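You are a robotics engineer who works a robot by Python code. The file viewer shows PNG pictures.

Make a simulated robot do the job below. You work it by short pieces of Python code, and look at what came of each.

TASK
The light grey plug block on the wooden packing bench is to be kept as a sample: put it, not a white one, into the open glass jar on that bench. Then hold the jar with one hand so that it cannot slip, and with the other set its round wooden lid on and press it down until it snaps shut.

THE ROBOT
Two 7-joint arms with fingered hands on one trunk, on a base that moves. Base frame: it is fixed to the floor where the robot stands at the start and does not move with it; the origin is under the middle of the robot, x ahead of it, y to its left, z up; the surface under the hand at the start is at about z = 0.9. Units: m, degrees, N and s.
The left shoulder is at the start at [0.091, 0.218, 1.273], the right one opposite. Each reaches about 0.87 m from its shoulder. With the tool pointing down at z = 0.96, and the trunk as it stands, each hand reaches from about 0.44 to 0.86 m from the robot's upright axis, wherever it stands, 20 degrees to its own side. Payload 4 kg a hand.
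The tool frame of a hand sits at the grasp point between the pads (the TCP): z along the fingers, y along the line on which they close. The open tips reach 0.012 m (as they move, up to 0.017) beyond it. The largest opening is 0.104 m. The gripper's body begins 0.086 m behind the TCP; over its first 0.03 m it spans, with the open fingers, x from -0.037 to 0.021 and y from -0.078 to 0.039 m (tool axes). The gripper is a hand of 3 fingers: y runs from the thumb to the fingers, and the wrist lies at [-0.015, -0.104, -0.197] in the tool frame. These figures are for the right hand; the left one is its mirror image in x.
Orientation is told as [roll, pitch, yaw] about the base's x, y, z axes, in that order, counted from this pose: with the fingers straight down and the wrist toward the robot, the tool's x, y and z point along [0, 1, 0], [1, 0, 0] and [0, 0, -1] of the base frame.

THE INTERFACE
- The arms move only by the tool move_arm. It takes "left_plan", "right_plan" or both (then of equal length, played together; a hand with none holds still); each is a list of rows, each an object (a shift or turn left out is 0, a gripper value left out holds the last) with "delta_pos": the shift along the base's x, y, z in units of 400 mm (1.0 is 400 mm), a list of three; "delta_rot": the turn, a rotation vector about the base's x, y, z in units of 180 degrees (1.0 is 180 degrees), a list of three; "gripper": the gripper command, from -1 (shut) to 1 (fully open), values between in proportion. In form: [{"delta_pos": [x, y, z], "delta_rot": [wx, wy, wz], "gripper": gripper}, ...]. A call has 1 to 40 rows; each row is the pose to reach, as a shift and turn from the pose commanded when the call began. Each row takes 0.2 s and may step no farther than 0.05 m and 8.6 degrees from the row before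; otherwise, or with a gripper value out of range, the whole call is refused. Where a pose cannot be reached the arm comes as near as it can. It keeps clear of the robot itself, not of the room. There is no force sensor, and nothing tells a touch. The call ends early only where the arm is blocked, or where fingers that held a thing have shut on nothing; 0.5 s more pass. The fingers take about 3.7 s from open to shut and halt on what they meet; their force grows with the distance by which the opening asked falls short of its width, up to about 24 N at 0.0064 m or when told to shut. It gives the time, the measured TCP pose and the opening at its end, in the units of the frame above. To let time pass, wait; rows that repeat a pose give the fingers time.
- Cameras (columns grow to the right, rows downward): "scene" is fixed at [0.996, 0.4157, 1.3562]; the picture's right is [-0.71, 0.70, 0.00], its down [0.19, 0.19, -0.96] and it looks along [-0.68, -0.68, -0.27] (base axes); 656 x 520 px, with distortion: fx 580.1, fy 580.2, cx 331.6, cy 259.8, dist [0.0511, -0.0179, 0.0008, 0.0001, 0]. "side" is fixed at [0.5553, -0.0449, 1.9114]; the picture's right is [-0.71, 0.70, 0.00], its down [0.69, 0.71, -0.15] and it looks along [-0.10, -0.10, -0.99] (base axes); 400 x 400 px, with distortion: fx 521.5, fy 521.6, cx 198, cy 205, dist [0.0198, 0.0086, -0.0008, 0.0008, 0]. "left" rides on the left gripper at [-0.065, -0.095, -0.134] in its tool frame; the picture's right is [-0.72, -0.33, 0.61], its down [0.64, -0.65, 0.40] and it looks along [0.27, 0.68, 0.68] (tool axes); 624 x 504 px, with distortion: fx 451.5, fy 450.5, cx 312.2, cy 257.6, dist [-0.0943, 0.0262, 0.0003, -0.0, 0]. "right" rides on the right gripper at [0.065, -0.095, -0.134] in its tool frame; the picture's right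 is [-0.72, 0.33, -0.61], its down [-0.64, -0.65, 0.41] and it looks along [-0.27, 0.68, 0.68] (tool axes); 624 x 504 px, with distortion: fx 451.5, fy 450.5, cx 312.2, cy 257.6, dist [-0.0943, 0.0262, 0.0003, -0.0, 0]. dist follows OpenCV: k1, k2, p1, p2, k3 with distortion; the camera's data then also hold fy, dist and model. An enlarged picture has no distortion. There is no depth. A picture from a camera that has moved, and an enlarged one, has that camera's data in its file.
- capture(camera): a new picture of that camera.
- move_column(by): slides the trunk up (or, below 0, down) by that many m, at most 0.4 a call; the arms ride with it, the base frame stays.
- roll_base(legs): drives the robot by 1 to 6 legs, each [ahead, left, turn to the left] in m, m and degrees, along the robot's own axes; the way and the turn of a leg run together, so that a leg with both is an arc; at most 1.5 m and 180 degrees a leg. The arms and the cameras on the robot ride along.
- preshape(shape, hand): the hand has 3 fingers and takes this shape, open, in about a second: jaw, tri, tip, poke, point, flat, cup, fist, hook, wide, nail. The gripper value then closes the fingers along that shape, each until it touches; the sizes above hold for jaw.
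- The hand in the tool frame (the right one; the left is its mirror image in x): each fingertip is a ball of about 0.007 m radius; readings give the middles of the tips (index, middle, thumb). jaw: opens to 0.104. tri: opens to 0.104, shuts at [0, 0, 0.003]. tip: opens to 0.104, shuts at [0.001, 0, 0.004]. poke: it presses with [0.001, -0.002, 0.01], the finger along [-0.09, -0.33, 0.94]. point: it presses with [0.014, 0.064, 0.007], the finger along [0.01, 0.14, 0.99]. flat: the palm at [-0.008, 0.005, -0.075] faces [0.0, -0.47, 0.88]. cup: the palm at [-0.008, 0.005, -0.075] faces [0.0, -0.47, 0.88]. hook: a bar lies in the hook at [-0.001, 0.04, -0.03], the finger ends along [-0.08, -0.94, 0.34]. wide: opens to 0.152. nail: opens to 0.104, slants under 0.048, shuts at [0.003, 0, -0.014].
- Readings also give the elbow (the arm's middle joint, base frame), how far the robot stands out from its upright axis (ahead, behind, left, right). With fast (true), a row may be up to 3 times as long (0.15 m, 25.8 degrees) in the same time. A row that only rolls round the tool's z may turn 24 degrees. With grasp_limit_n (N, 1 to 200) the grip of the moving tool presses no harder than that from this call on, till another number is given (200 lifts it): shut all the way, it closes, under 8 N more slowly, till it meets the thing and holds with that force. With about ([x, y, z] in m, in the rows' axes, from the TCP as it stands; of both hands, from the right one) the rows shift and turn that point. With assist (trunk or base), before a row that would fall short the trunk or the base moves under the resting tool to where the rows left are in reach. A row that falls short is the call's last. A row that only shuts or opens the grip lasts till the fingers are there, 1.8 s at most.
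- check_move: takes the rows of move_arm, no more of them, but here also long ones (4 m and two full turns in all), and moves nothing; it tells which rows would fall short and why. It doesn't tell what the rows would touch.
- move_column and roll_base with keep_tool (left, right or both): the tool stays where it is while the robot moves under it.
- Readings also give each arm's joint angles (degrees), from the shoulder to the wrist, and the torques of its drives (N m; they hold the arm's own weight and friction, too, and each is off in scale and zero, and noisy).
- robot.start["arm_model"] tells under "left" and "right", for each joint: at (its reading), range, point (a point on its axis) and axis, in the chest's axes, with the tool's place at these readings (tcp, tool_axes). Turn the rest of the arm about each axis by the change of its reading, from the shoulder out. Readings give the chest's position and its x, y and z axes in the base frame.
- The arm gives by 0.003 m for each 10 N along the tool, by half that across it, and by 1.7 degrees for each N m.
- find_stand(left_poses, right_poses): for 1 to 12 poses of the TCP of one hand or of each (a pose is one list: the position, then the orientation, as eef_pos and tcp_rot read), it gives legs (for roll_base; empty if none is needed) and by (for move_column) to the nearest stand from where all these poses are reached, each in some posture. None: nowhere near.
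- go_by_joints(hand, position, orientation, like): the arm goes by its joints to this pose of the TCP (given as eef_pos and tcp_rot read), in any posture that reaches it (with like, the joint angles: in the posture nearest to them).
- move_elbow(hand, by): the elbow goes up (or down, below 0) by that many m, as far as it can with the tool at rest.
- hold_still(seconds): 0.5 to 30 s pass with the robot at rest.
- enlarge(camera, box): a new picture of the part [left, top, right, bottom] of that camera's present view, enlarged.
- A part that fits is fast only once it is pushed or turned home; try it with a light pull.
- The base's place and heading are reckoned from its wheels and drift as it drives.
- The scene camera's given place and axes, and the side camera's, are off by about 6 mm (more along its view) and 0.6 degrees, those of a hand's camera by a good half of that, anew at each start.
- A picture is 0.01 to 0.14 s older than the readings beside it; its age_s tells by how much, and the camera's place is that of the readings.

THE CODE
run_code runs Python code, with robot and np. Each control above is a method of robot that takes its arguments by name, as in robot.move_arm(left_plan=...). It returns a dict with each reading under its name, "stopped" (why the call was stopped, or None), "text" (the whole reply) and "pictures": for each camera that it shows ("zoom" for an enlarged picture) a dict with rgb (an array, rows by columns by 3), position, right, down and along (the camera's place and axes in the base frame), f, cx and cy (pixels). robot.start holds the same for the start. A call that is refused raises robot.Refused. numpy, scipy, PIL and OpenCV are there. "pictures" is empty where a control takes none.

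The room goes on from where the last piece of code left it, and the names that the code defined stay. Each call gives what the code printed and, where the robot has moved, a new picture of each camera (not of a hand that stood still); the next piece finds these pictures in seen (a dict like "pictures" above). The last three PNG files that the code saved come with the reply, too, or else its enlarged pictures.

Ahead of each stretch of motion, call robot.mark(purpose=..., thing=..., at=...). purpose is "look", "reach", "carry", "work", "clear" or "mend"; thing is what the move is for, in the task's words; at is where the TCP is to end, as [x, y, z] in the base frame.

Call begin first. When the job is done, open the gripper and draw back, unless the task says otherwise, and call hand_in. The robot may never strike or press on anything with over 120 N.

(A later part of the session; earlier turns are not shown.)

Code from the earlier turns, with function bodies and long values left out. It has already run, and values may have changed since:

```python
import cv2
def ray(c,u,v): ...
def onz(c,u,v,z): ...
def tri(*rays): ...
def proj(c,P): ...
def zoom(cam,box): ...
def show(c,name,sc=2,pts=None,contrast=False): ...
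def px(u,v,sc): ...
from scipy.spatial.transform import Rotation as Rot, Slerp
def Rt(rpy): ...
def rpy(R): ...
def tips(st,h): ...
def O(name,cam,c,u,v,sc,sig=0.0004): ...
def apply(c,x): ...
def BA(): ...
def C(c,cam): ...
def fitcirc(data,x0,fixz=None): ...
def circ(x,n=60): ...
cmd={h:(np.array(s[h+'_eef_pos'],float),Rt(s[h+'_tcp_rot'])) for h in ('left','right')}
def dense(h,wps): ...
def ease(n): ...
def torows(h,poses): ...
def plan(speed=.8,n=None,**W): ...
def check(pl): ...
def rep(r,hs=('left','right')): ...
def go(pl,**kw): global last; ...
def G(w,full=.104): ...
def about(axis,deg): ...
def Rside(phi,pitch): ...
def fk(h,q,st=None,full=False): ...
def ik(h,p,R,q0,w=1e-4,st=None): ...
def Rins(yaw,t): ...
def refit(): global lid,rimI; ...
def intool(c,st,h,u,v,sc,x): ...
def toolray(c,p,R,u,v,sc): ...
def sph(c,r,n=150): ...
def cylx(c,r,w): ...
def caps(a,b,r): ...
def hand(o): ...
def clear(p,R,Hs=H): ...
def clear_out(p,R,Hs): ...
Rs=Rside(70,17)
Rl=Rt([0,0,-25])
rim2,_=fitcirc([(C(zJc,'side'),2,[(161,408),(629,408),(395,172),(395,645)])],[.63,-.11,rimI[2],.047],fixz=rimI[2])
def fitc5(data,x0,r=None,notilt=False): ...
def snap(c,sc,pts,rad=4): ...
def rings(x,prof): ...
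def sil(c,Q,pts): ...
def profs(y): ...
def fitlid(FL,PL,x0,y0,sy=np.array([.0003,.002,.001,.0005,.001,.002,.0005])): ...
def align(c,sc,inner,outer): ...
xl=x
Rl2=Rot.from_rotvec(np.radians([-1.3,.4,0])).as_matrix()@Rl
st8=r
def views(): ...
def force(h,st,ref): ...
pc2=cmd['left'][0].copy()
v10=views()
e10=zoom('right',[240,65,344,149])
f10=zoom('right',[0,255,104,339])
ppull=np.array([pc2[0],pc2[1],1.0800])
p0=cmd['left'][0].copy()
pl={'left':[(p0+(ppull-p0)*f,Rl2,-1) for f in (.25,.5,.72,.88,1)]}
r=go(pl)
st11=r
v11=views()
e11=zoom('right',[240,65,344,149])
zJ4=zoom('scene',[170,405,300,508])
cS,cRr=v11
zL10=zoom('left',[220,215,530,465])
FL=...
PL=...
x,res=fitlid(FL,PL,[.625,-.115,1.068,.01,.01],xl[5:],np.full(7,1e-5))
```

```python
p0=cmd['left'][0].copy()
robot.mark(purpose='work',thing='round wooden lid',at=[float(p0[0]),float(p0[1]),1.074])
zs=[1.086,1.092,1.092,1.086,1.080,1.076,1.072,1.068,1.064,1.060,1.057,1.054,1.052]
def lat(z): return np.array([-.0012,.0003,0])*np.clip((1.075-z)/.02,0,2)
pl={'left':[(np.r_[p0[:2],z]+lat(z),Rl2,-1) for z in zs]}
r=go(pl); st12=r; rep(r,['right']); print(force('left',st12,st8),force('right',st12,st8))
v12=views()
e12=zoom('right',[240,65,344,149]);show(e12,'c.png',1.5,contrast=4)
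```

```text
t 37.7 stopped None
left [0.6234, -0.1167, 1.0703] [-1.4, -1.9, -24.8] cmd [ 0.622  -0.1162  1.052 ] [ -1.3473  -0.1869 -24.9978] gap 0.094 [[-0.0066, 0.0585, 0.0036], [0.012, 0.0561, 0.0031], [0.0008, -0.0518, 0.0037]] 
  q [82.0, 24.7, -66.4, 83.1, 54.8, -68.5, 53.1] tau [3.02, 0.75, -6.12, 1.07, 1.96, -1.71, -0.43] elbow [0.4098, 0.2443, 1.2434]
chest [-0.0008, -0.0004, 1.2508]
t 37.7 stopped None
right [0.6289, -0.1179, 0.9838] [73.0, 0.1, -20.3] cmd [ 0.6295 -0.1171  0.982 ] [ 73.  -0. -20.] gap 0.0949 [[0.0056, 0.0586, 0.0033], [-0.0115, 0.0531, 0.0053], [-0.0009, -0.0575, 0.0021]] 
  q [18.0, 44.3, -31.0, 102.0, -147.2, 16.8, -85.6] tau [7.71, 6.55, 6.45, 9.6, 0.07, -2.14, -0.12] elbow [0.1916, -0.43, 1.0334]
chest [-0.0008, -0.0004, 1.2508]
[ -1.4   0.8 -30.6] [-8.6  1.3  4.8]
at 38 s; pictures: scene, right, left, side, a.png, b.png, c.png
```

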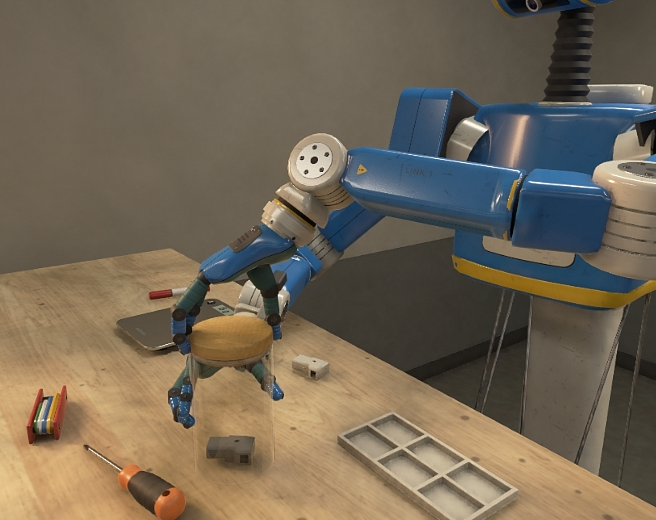

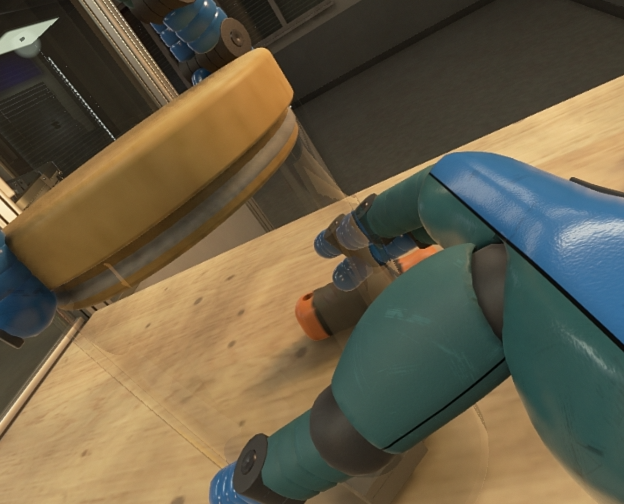

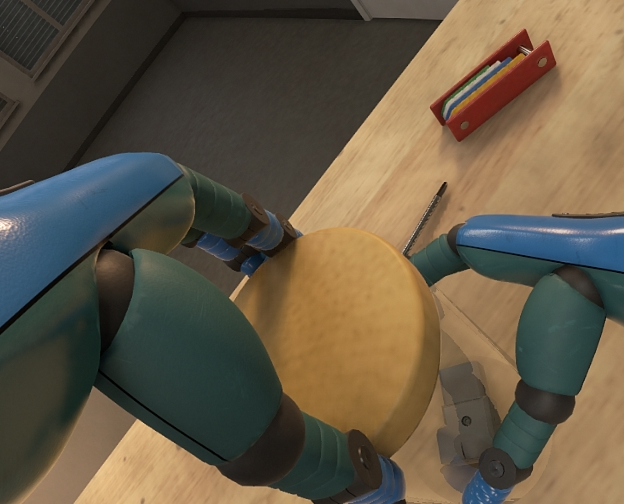

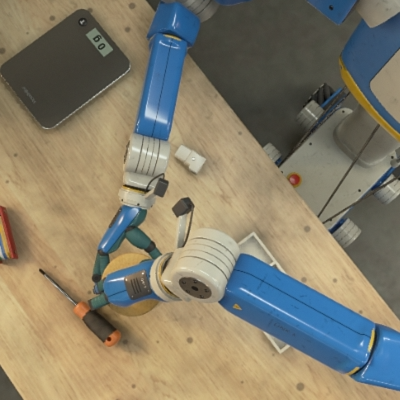

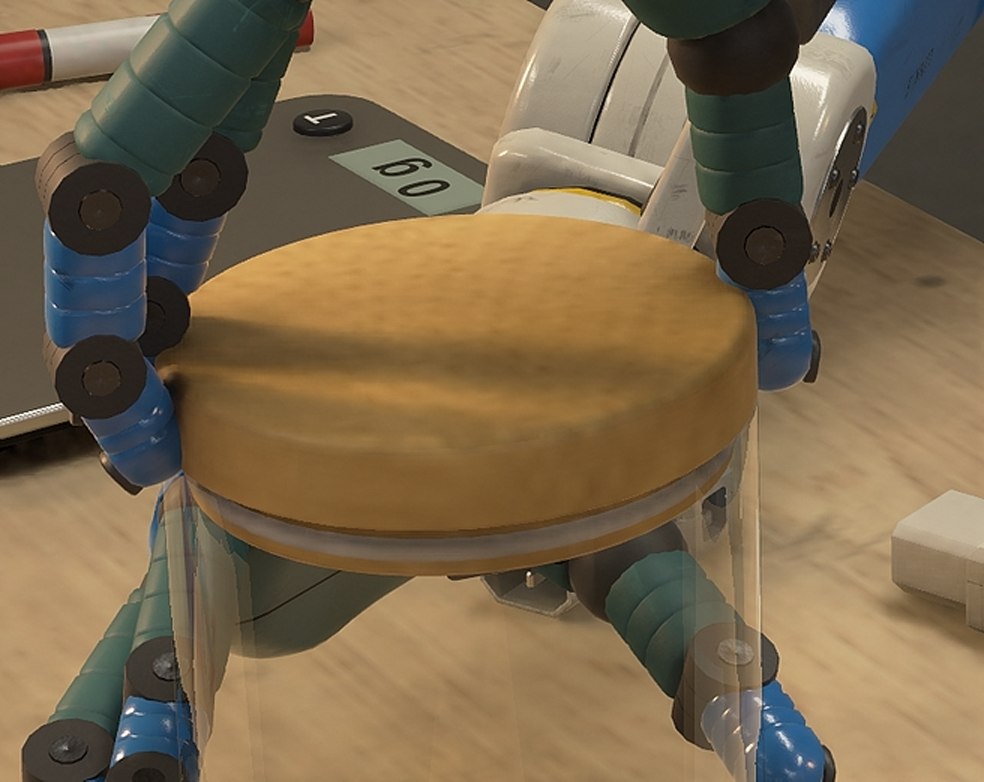

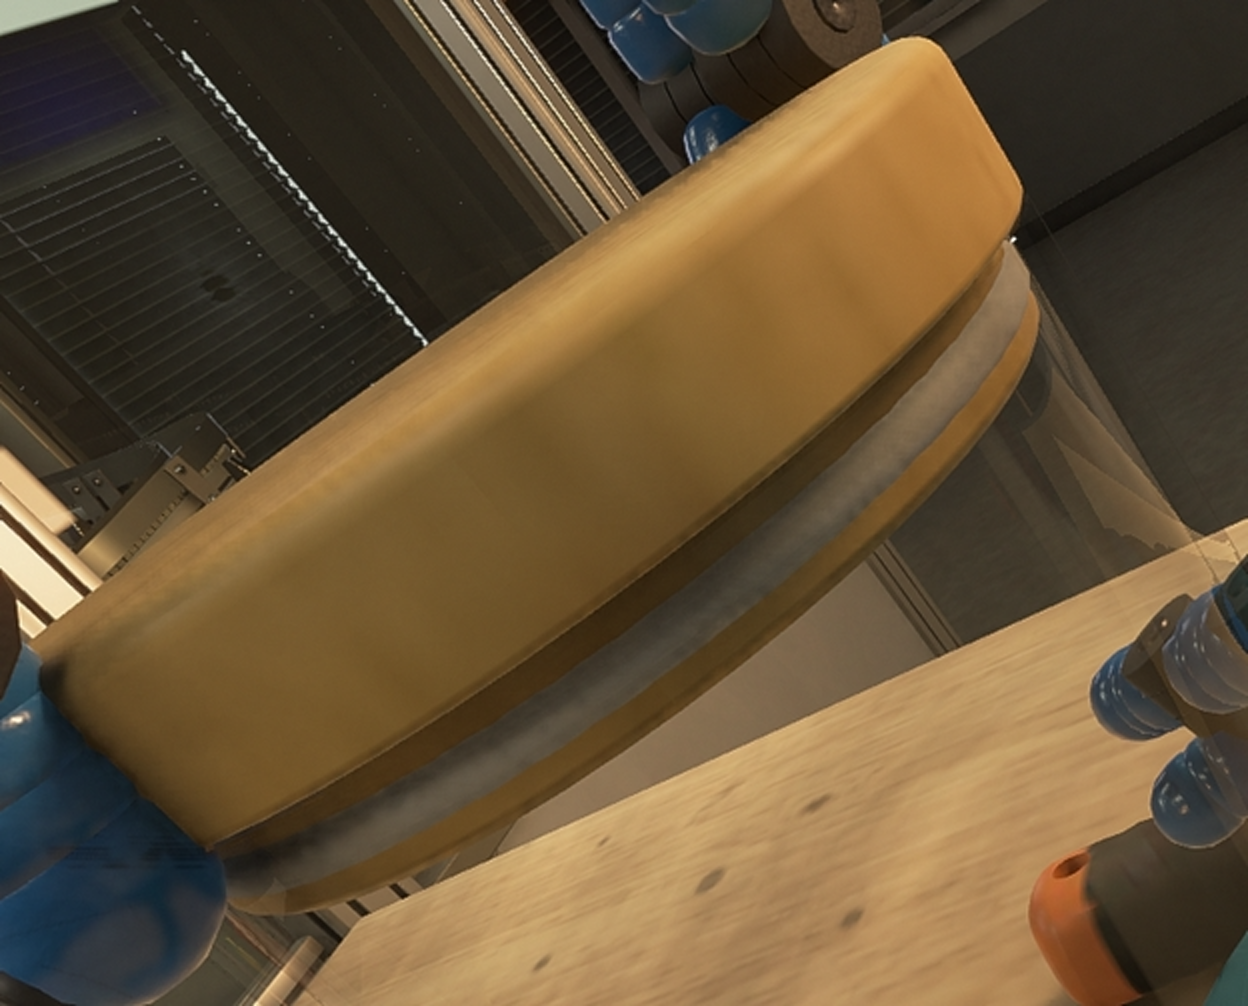

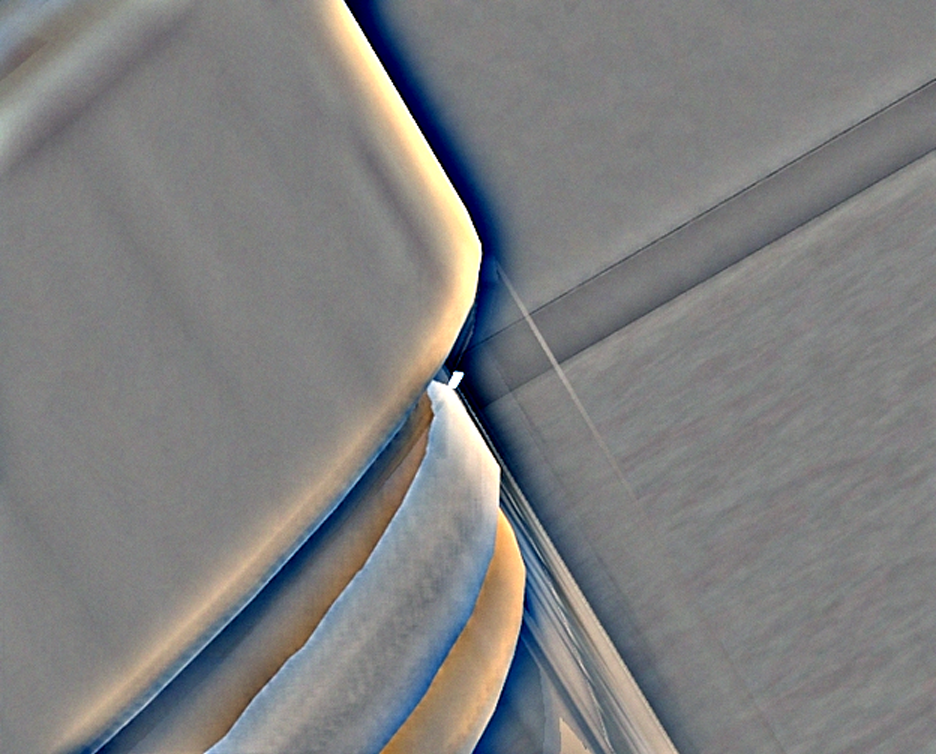

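```python
p0=cmd['left'][0].copy()
Rl3=Rt(rpy(Rl2)+[-.15,-1.5,0]); sl=Slerp([0,1],Rot.from_matrix([Rl2,Rl3]))
ppull=np.array([.6232,-.1168,1.0725])
robot.mark(purpose='work',thing='round wooden lid',at=ppull.tolist())
pl={'left':[(p0+(ppull-p0)*f,sl(f).as_matrix(),-1) for f in (.2,.42,.62,.78,.9,.96,1)]}
r=go(pl); st13=r; rep(r,['right']); print(force('left',st13,st8),force('right',st13,st8))
v13=views()
e13=zoom('right',[240,65,344,149]);show(e13,'c.png',1.5,contrast=4)
```

```text
t 39.5 stopped None
left [0.6239, -0.1159, 1.072] [-1.4, -2.0, -24.9] cmd [ 0.6232 -0.1168  1.0725] [ -1.4973  -1.6869 -24.9978] gap 0.0947 [[-0.0068, 0.0581, 0.0031], [0.012, 0.0561, 0.0031], [0.0004, -0.0523, 0.0031]] 
  q [81.9, 25.4, -66.1, 84.4, 54.5, -69.0, 53.5] tau [20.78, 4.23, 8.03, 2.01, -0.47, 0.54, -0.2] elbow [0.4109, 0.2455, 1.2419]
chest [0.0034, -0.0024, 1.2494]
t 39.5 stopped None
right [0.629, -0.1172, 0.9825] [73.0, 0.1, -20.3] cmd [ 0.6295 -0.1171  0.982 ] [ 73.  -0. -20.] gap 0.0933 [[0.0059, 0.0574, 0.0035], [-0.0109, 0.0514, 0.0051], [-0.0001, -0.0587, 0.0005]] 
  q [17.6, 44.3, -30.7, 102.6, -147.6, 17.1, -85.6] tau [7.11, 7.15, 6.26, 6.23, -0.05, -1.25, -0.08] elbow [0.1894, -0.4326, 1.035]
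chest [0.0034, -0.0024, 1.2494]
[-0.   0.2  2.4] [-0.6  1.8 -0.1]
at 39 s; pictures: scene, side, a.png, b.png, c.png
```

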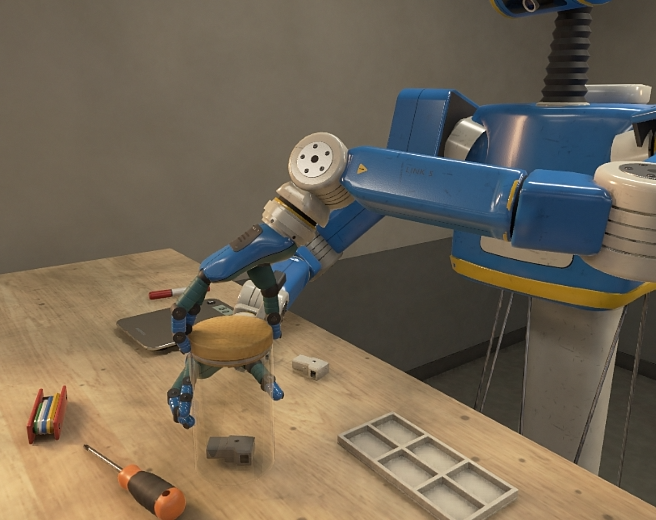

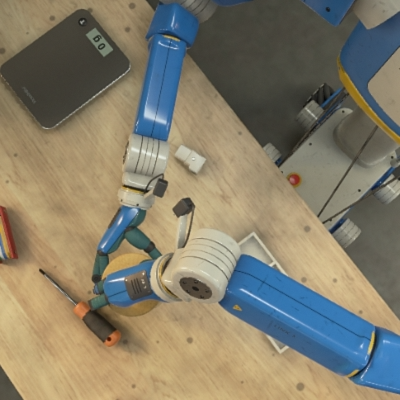

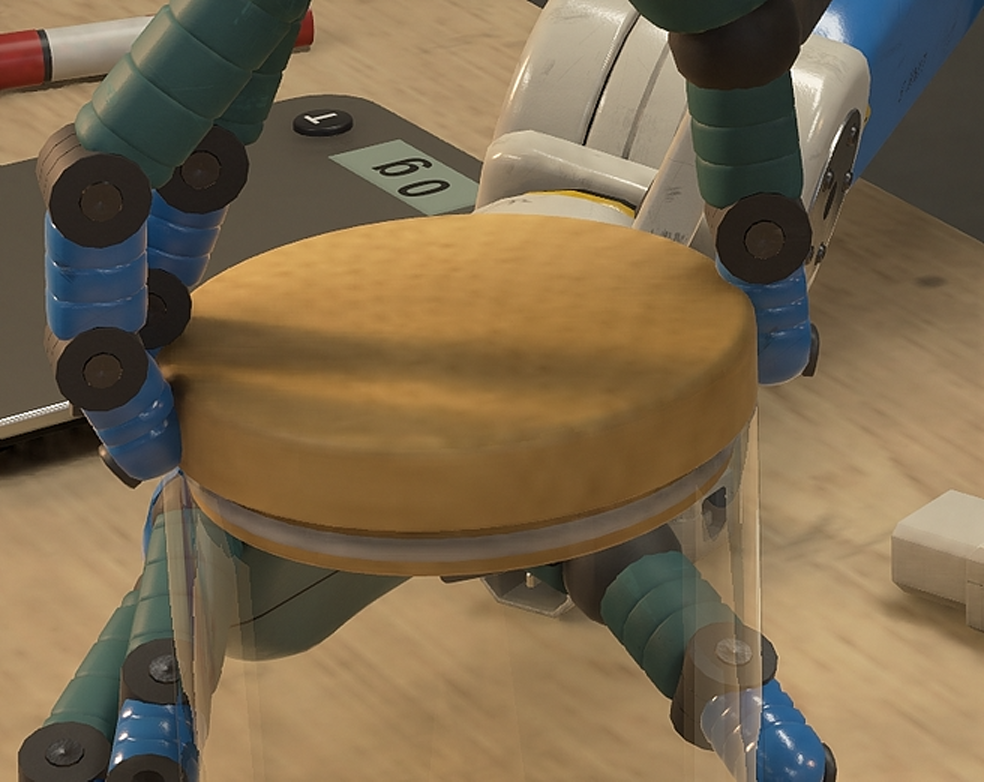

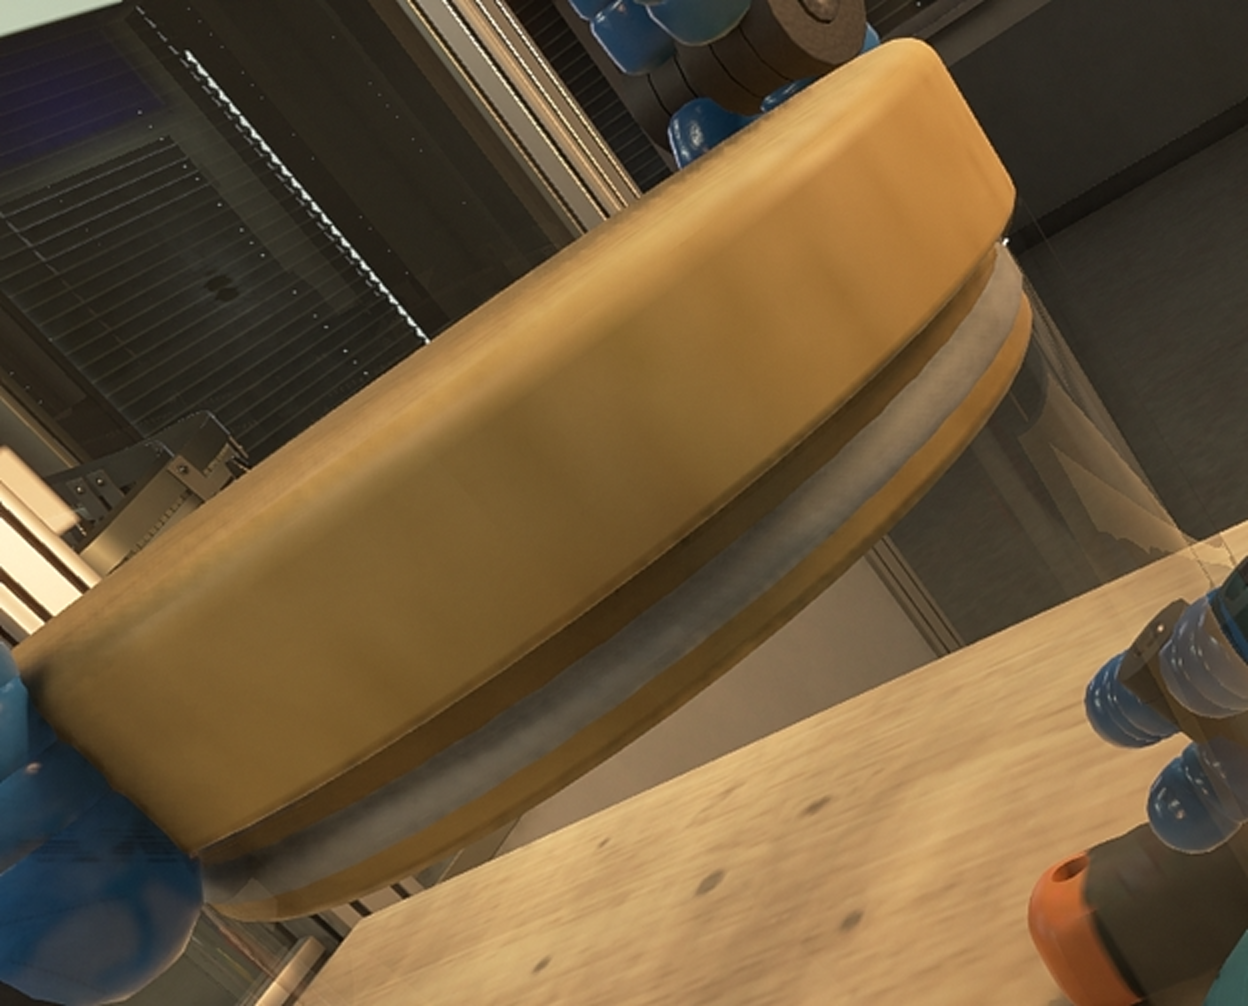

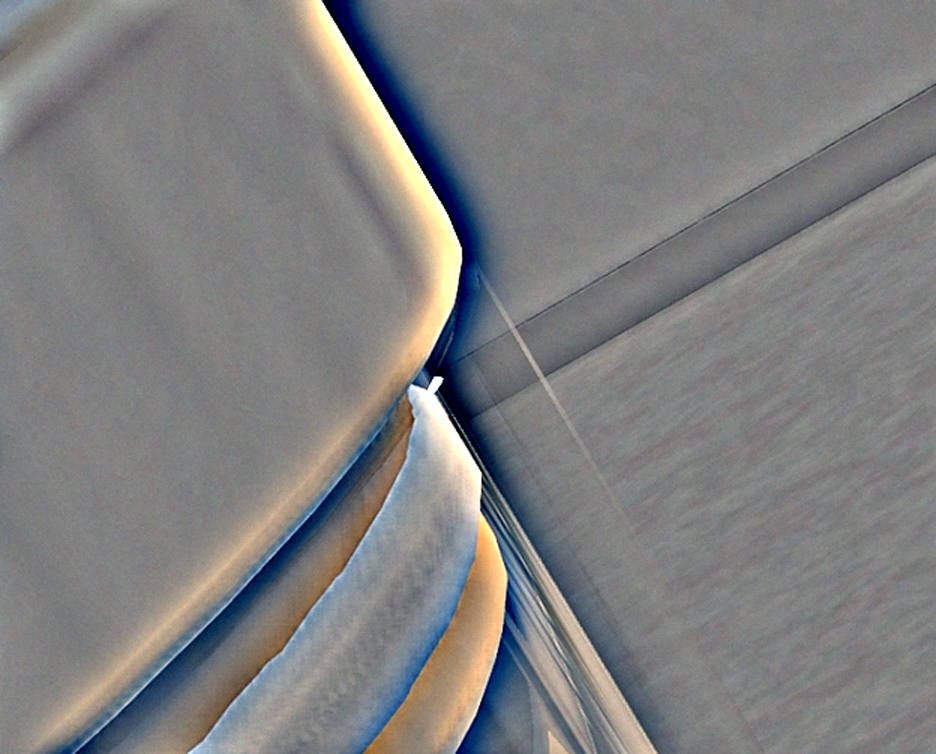

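```python
pp=cmd['left'][0]+[0,0,.001]
robot.mark(purpose='work',thing='round wooden lid',at=pp.tolist())
r=go({'left':[(pp-[0,0,.0005],Rl3,-1),(pp,Rl3,-1)]}); st14=r; rep(r,['right']); print(force('left',st14,st8),force('right',st14,st8))
v14=views()
e14=zoom('right',[240,65,344,149]);show(e14,'c.png',1.5,contrast=4)
def shift(a,b,box,sc=1.5):
    x0,y0,x1,y1=[int(v/sc) for v in box]
    A=cv2.cvtColor(a['rgb'],cv2.COLOR_RGB2GRAY).astype(np.float32);B_=cv2.cvtColor(b['rgb'],cv2.COLOR_RGB2GRAY).astype(np.float32)
    W=np.array([[1,0,x0],[0,1,y0]],np.float32)
    _,W=cv2.findTransformECC(A[y0:y1,x0:x1],B_,W,cv2.MOTION_TRANSLATION)
    return ((W[:,2]-[x0,y0])*sc).round(1)
for n,b in [('PIP',(50,150,150,250)),('thumb',(715,190,812,285)),('lid',(300,500,550,590)),('rindex',(20,720,110,780))]: print(n,shift(v13[0],v14[0],b))
```

```text
t 40.0 stopped None
left [0.6241, -0.1159, 1.0722] [-1.4, -2.0, -24.9] cmd [ 0.6232 -0.1168  1.0735] [ -1.4973  -1.6869 -24.9978] gap 0.0947 [[-0.0068, 0.0581, 0.0031], [0.012, 0.0561, 0.0031], [0.0004, -0.0523, 0.0031]] 
  q [81.9, 25.4, -66.0, 84.5, 54.6, -69.1, 53.5] tau [21.54, 4.85, 8.92, 2.88, -0.65, 0.53, -0.14] elbow [0.4109, 0.2455, 1.2419]
chest [0.0039, -0.0025, 1.2494]
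t 40.0 stopped None
right [0.6292, -0.1173, 0.9824] [72.9, 0.1, -20.2] cmd [ 0.6295 -0.1171  0.982 ] [ 73.  -0. -20.] gap 0.0933 [[0.0059, 0.0574, 0.0035], [-0.0109, 0.0514, 0.0051], [-0.0001, -0.0587, 0.0005]] 
  q [17.6, 44.3, -30.7, 102.7, -147.6, 17.2, -85.6] tau [6.49, 6.46, 6.85, 6.02, -0.33, -0.85, -0.12] elbow [0.1894, -0.4326, 1.035]
chest [0.0039, -0.0025, 1.2494]
[-2.5  2.3  5.3] [ 0.1  1.9 -0.7]
PIP [-2.  -0.3]
thumb [-1.9 -1. ]
lid [-0.6  0.4]
rindex [-0.9  0.8]
at 40 s; pictures: scene, side, a.png, b.png, c.png
```

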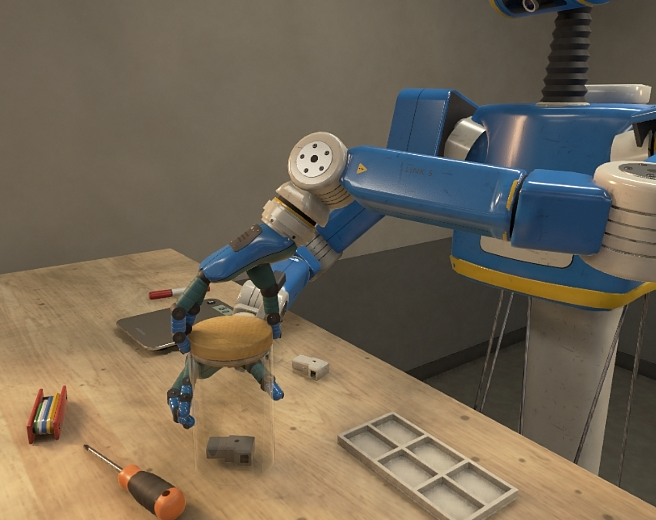

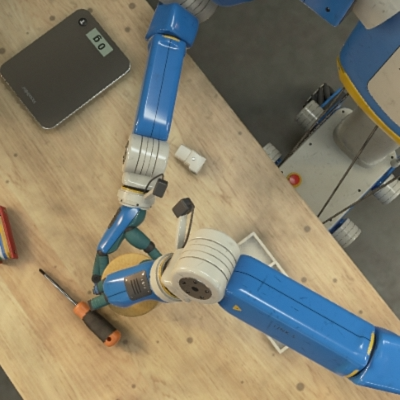

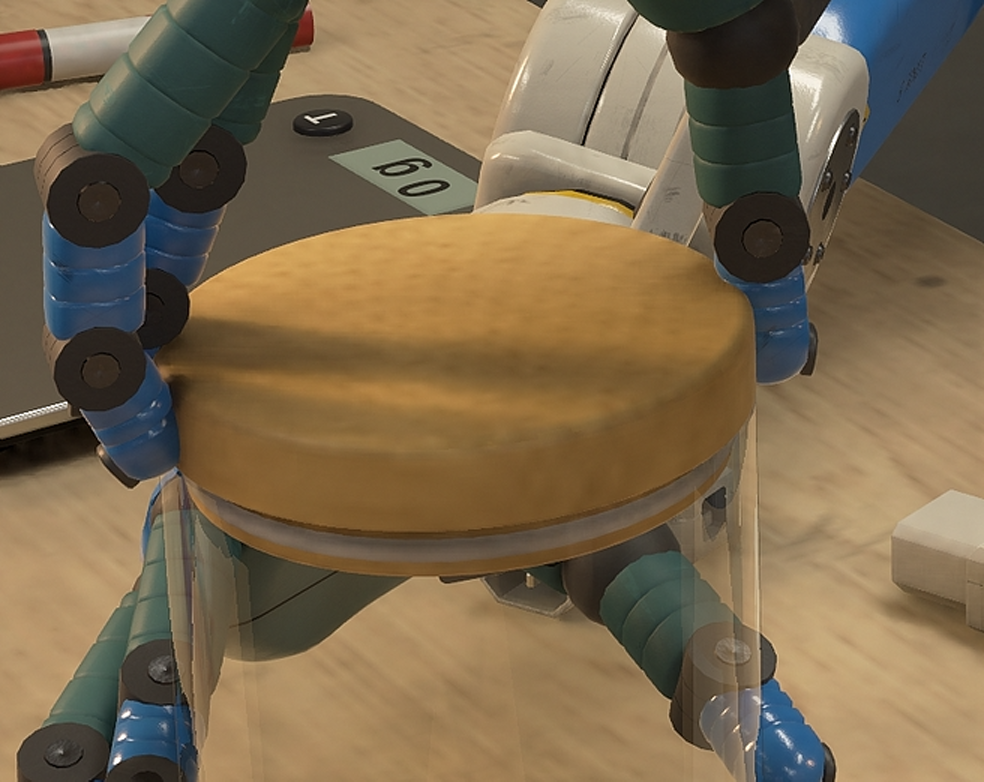

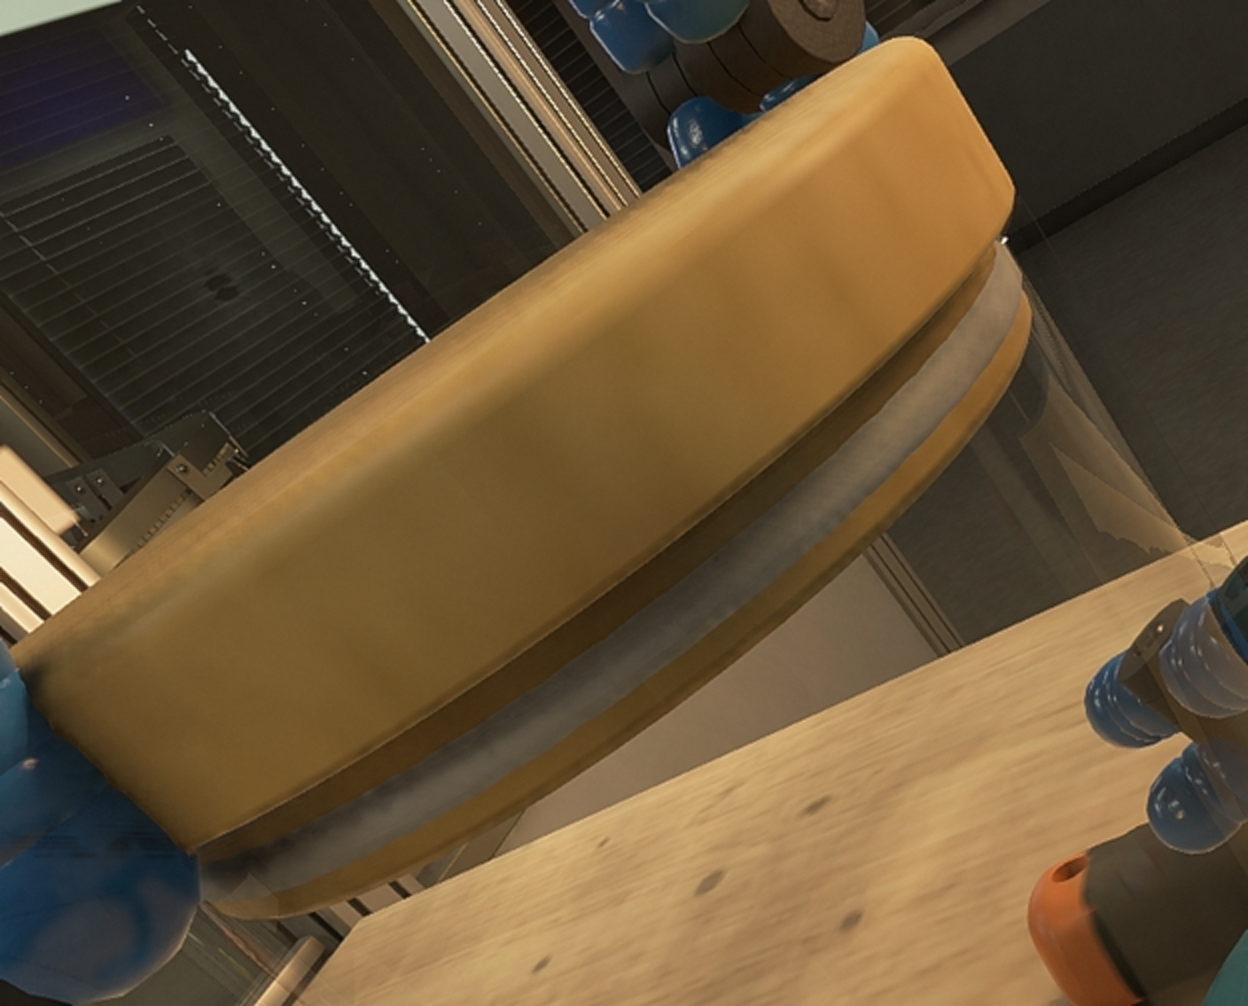

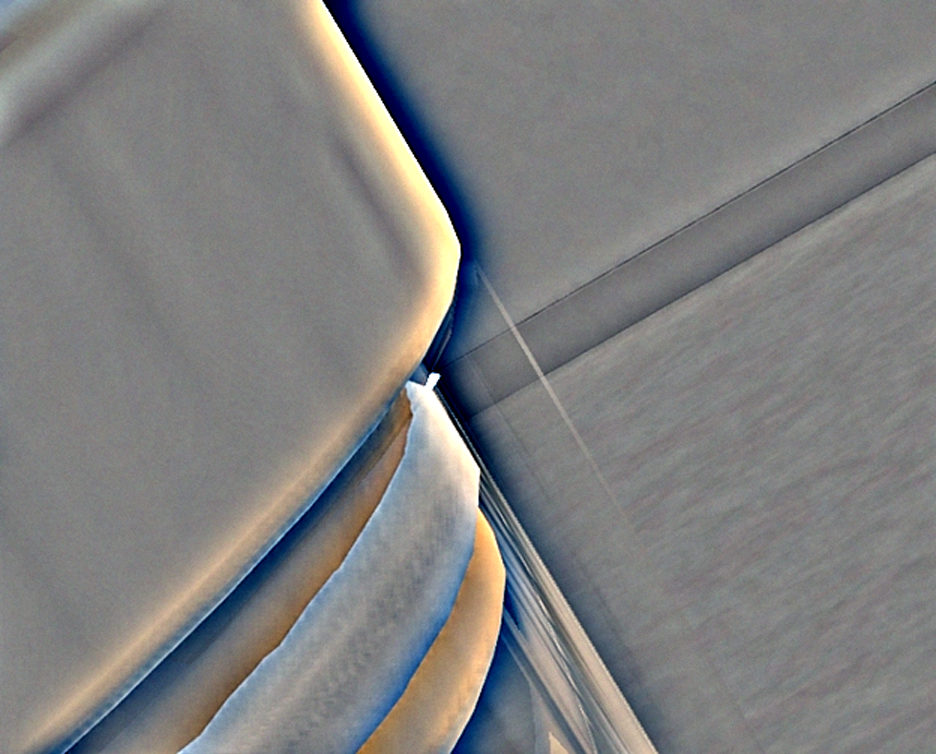

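```python
pn=np.array([.6232,-.1168,1.0708])
pl_end=np.array([.55,.10,1.19])
robot.mark(purpose='clear',thing='round wooden lid',at=pl_end.tolist())
r=go({'left':[(pn,Rl3,-1),(pn,Rl3,G(.135,.152))]})
v15=views()
e15=zoom('right',[240,65,344,149]);show(e15,'c.png',1.5,contrast=4)
```

```text
t 41.4 stopped None
left [0.6238, -0.1175, 1.0706] [-1.3, -1.7, -24.9] cmd [ 0.6232 -0.1168  1.0708] [ -1.4973  -1.6869 -24.9978] gap 0.1353 [[-0.0062, 0.0749, -0.0081], [0.011, 0.0755, -0.0059], [0.0, -0.0749, -0.0073]] 
  q [81.8, 25.3, -66.1, 84.4, 54.6, -69.1, 53.4] tau [20.24, 4.01, 7.19, 2.43, -0.36, 0.4, -0.22] elbow [0.4083, 0.2442, 1.2406]
chest [0.0033, -0.0024, 1.2495]
at 41 s; pictures: scene, left, side, a.png, b.png, c.png
```

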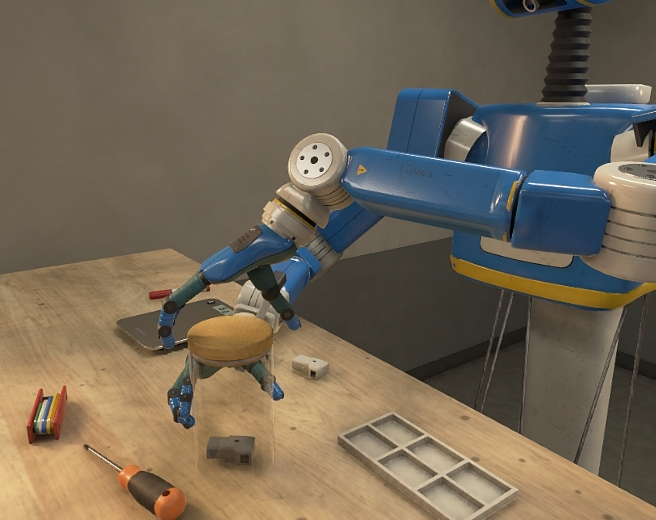

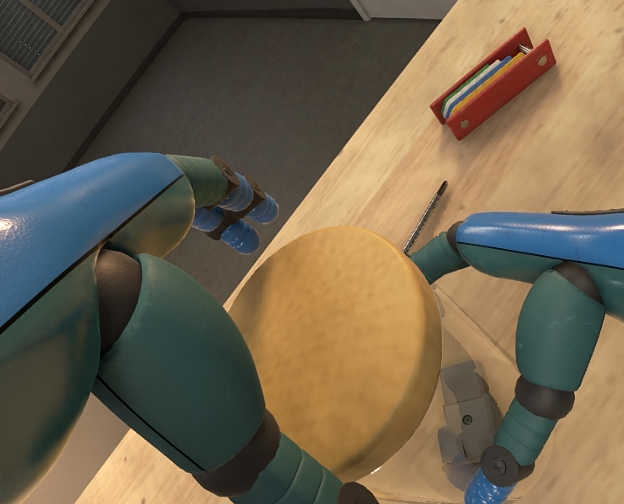

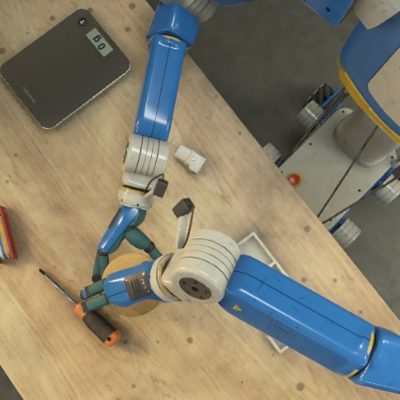

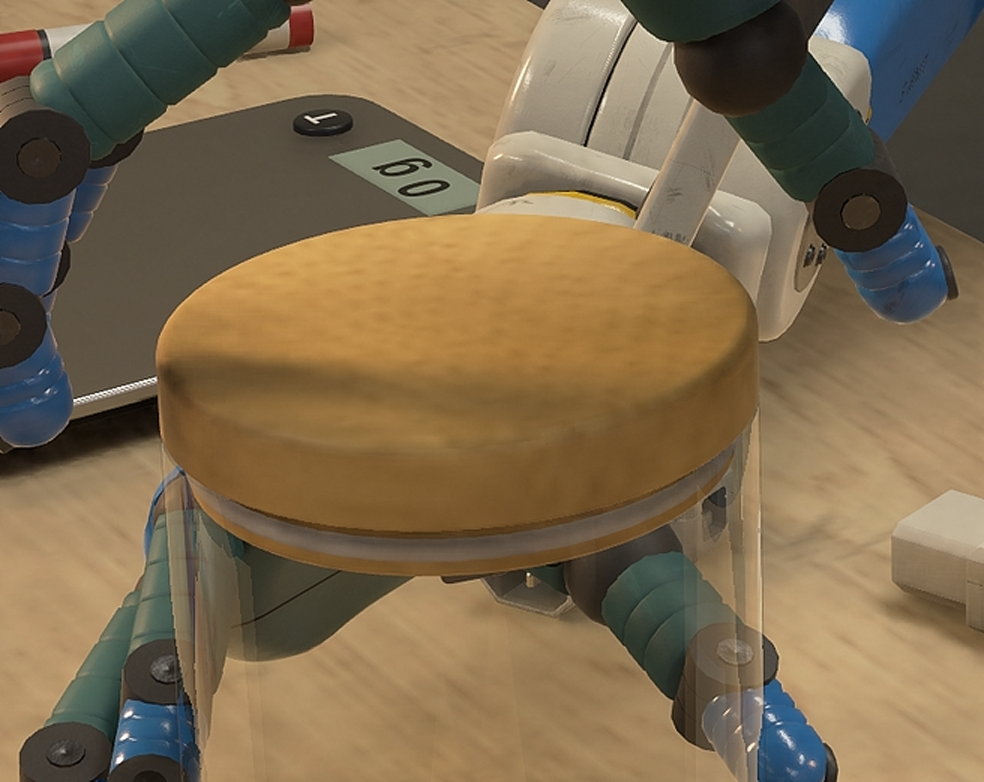

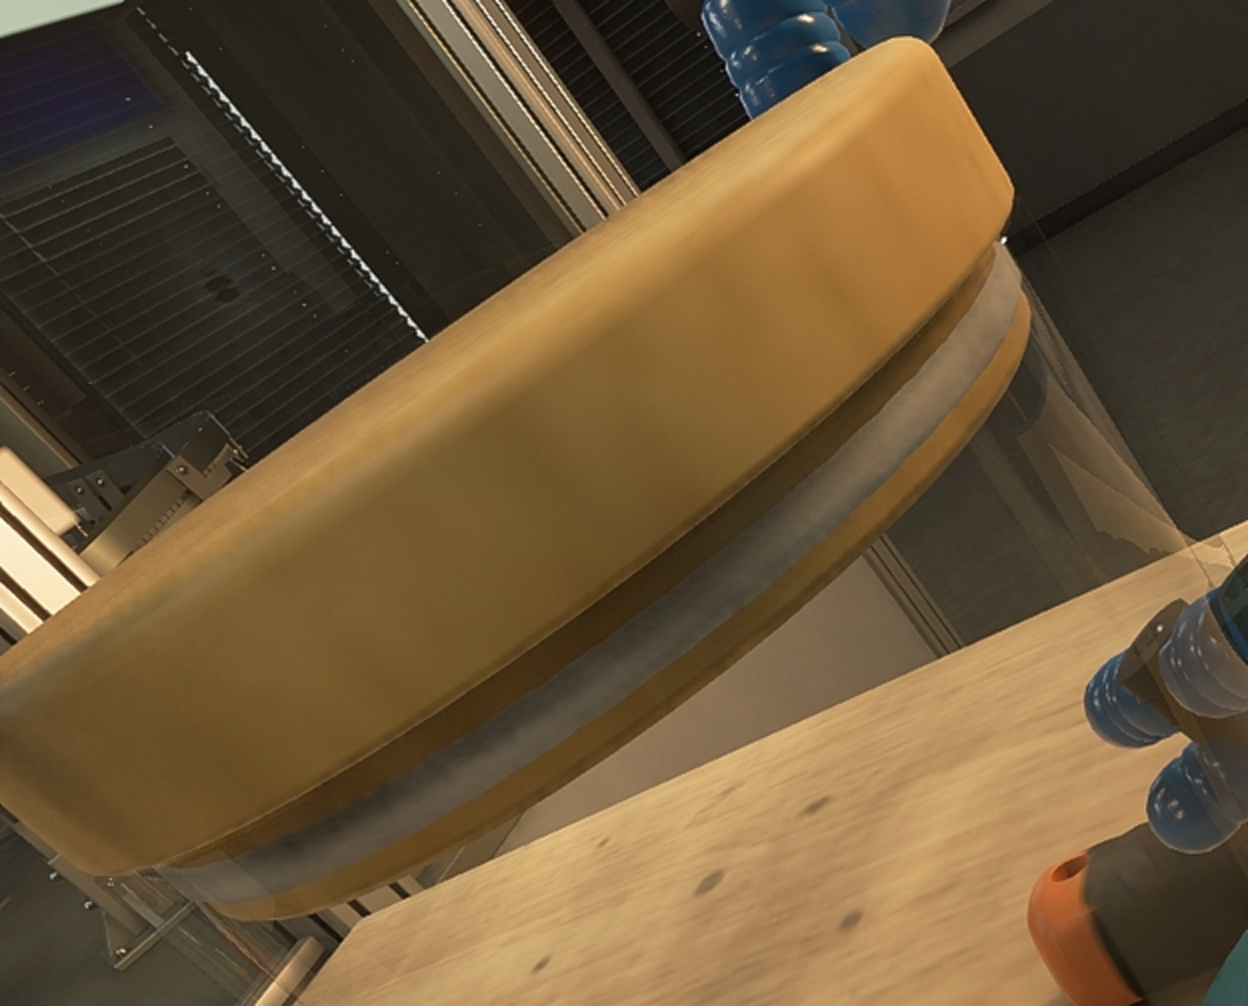

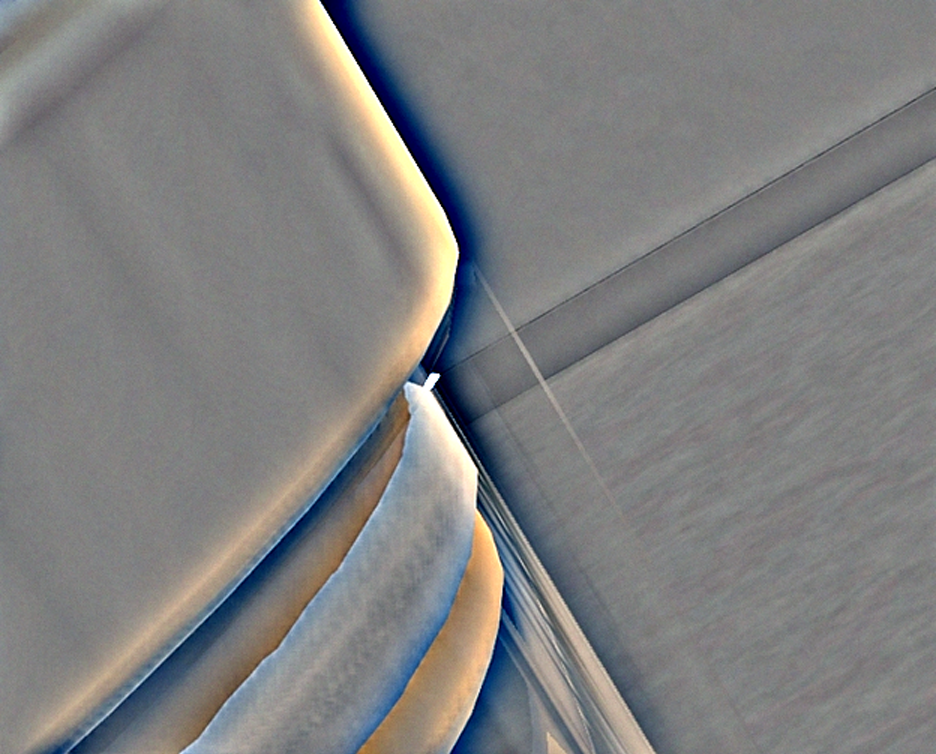

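```python
pr0=cmd['right'][0].copy(); pr_end=pr0-Rs[:,2]*.15+[0,0,.05]
robot.mark(purpose='clear',thing='glass jar',at=pr_end.tolist())
r=go({'right':[(pr0,Rs,1)]})
if r['right_finger_gap']>.135:
    pl=plan(speed=.7,right=[(pr0-Rs[:,2]*.075,Rs,1),(pr_end,Rs,1)],left=[(pn+[0,0,.06],Rl3,1),(pl_end,Rl,1)])
    rr=check(pl)
    if 'every row' in rr['text']:
        r=go(pl)
        zF=zoom('scene',[100,290,390,520]);show(zF,'a.png',1.5)
        zG=zoom('scene',[165,285,305,396]);show(zG,'b.png',1.5)
        print(shift(v15[0],zG,(300,440,550,560)))
```

```text
t 42.7 stopped None
right [0.629, -0.117, 0.982] [72.9, 0.0, -20.2] cmd [ 0.6295 -0.1171  0.982 ] [ 73.  -0. -20.] gap 0.1516 [[0.0061, 0.082, -0.0135], [-0.0112, 0.0833, -0.0132], [-0.0003, -0.0839, -0.0152]] 
  q [17.7, 44.3, -30.8, 102.6, -147.6, 17.0, -85.6] tau [7.01, 7.64, 7.14, 6.47, -0.18, -1.28, -0.05] elbow [0.1894, -0.4326, 1.035]
chest [0.0035, -0.0023, 1.2495]
every row is in reach
left fingertips at the last pose, as now bent (base frame): [[0.615, 0.064, 1.196], [0.623, 0.079, 1.195], [0.483, 0.133, 1.197]]
right fingertips at the last pose, as now bent (base frame): [[0.653, -0.291, 1.086], [0.652, -0.295, 1.07], [0.496, -0.237, 1.08]]
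t 45.5 stopped None
right [0.5791, -0.2517, 1.0772] [72.9, 0.0, -20.2] cmd [ 0.5804 -0.2519  1.0759] [ 73.   0. -20.] gap 0.1516 [[0.005, 0.0814, -0.0151], [-0.0112, 0.0833, -0.0132], [-0.0003, -0.0839, -0.0152]] 
  q [12.7, 81.3, -29.6, 113.7, -126.7, 1.4, -78.4] tau [5.32, 12.12, 8.96, 2.06, -0.16, -1.29, -0.1] elbow [0.1329, -0.534, 1.2]
left [0.5513, 0.1004, 1.1899] [0.0, -0.1, -24.9] cmd [0.55 0.1  1.19] [  0.   0. -25.] gap 0.1519 [[-0.0071, 0.0821, -0.0138], [0.0119, 0.0829, -0.0125], [-0.0008, -0.0835, -0.0146]] 
  q [76.4, 63.4, -49.1, 115.1, 75.8, -78.7, 43.7] tau [16.24, 4.61, 6.7, 0.38, -0.33, 0.35, -0.25] elbow [0.3271, 0.4383, 1.2946]
chest [0.0036, -0.0016, 1.2505]
[1.1 1. ]
at 46 s; pictures: scene, right, left, side, a.png, b.png
```

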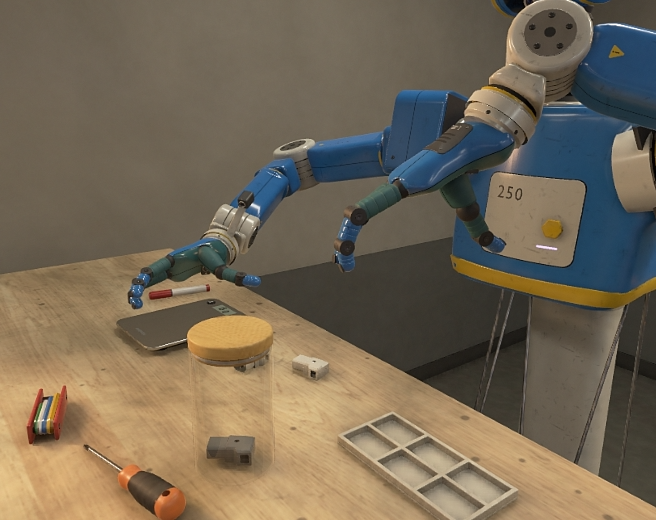

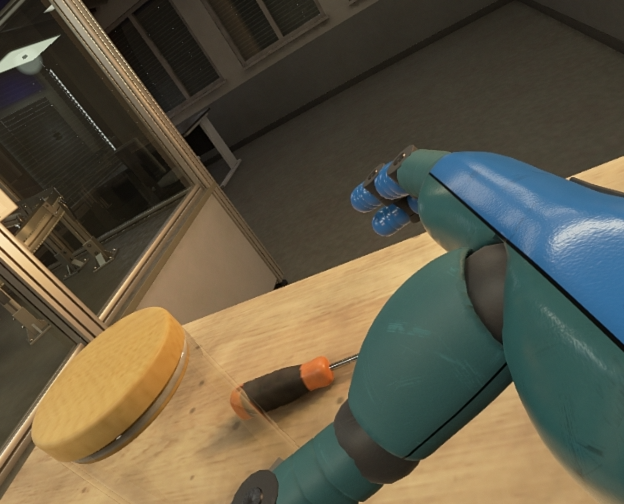

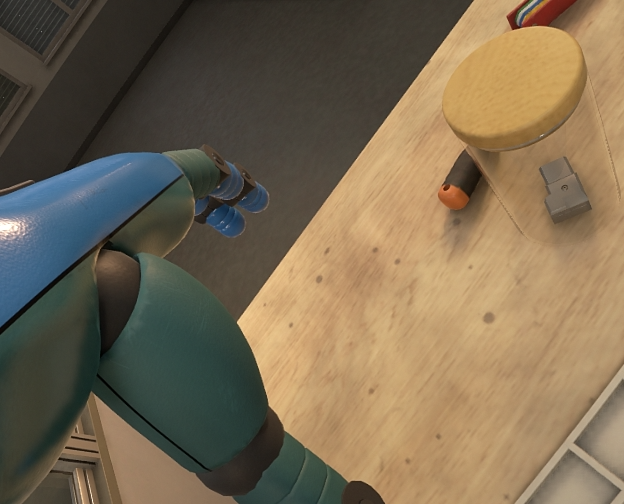

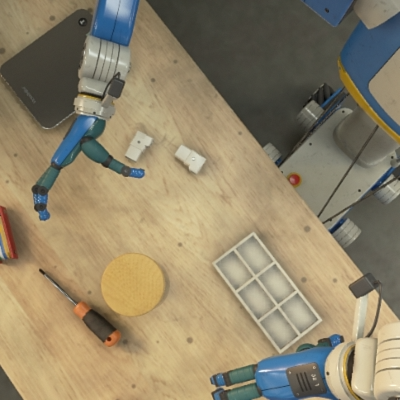

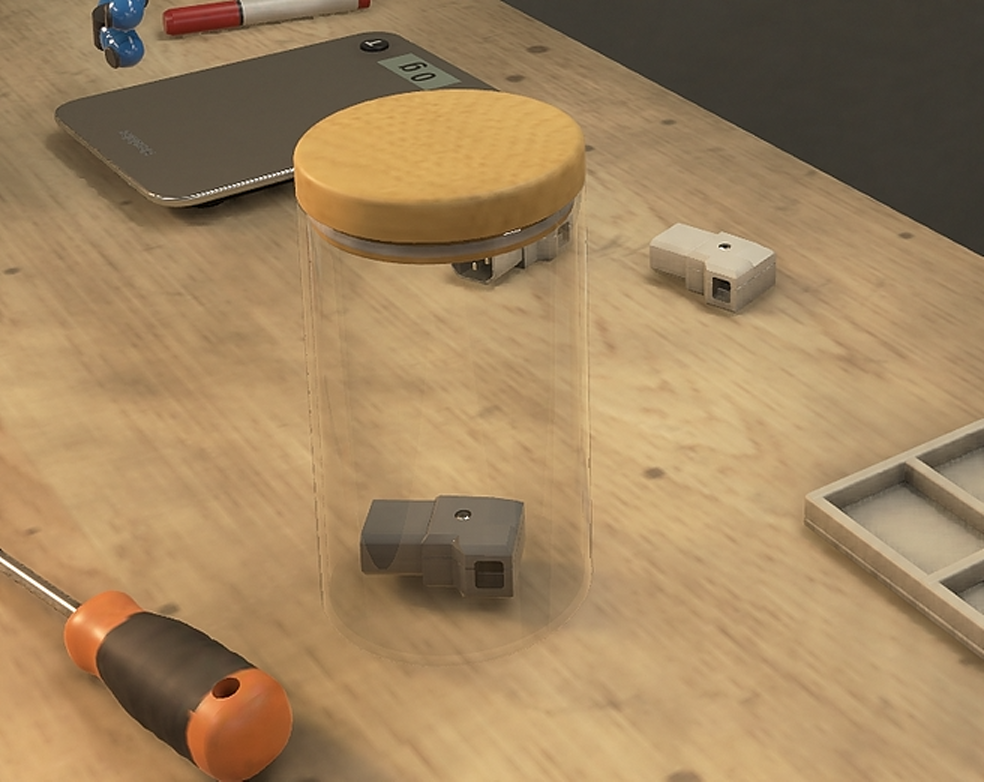

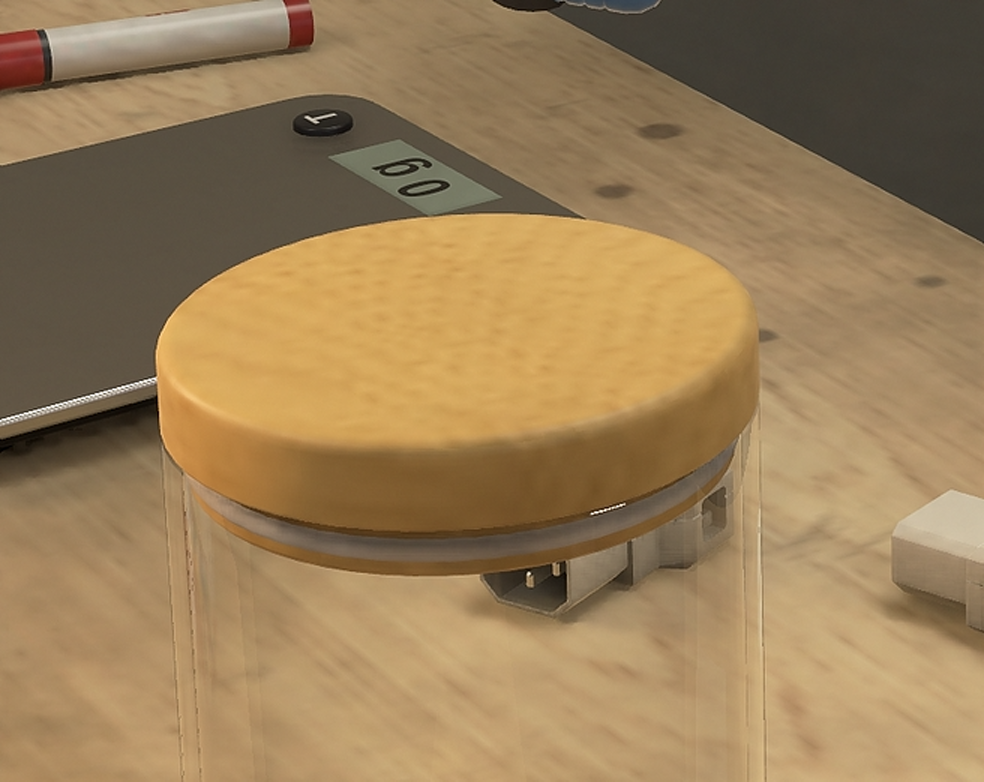

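Request:
hand_in()

```text
Handed in.
```

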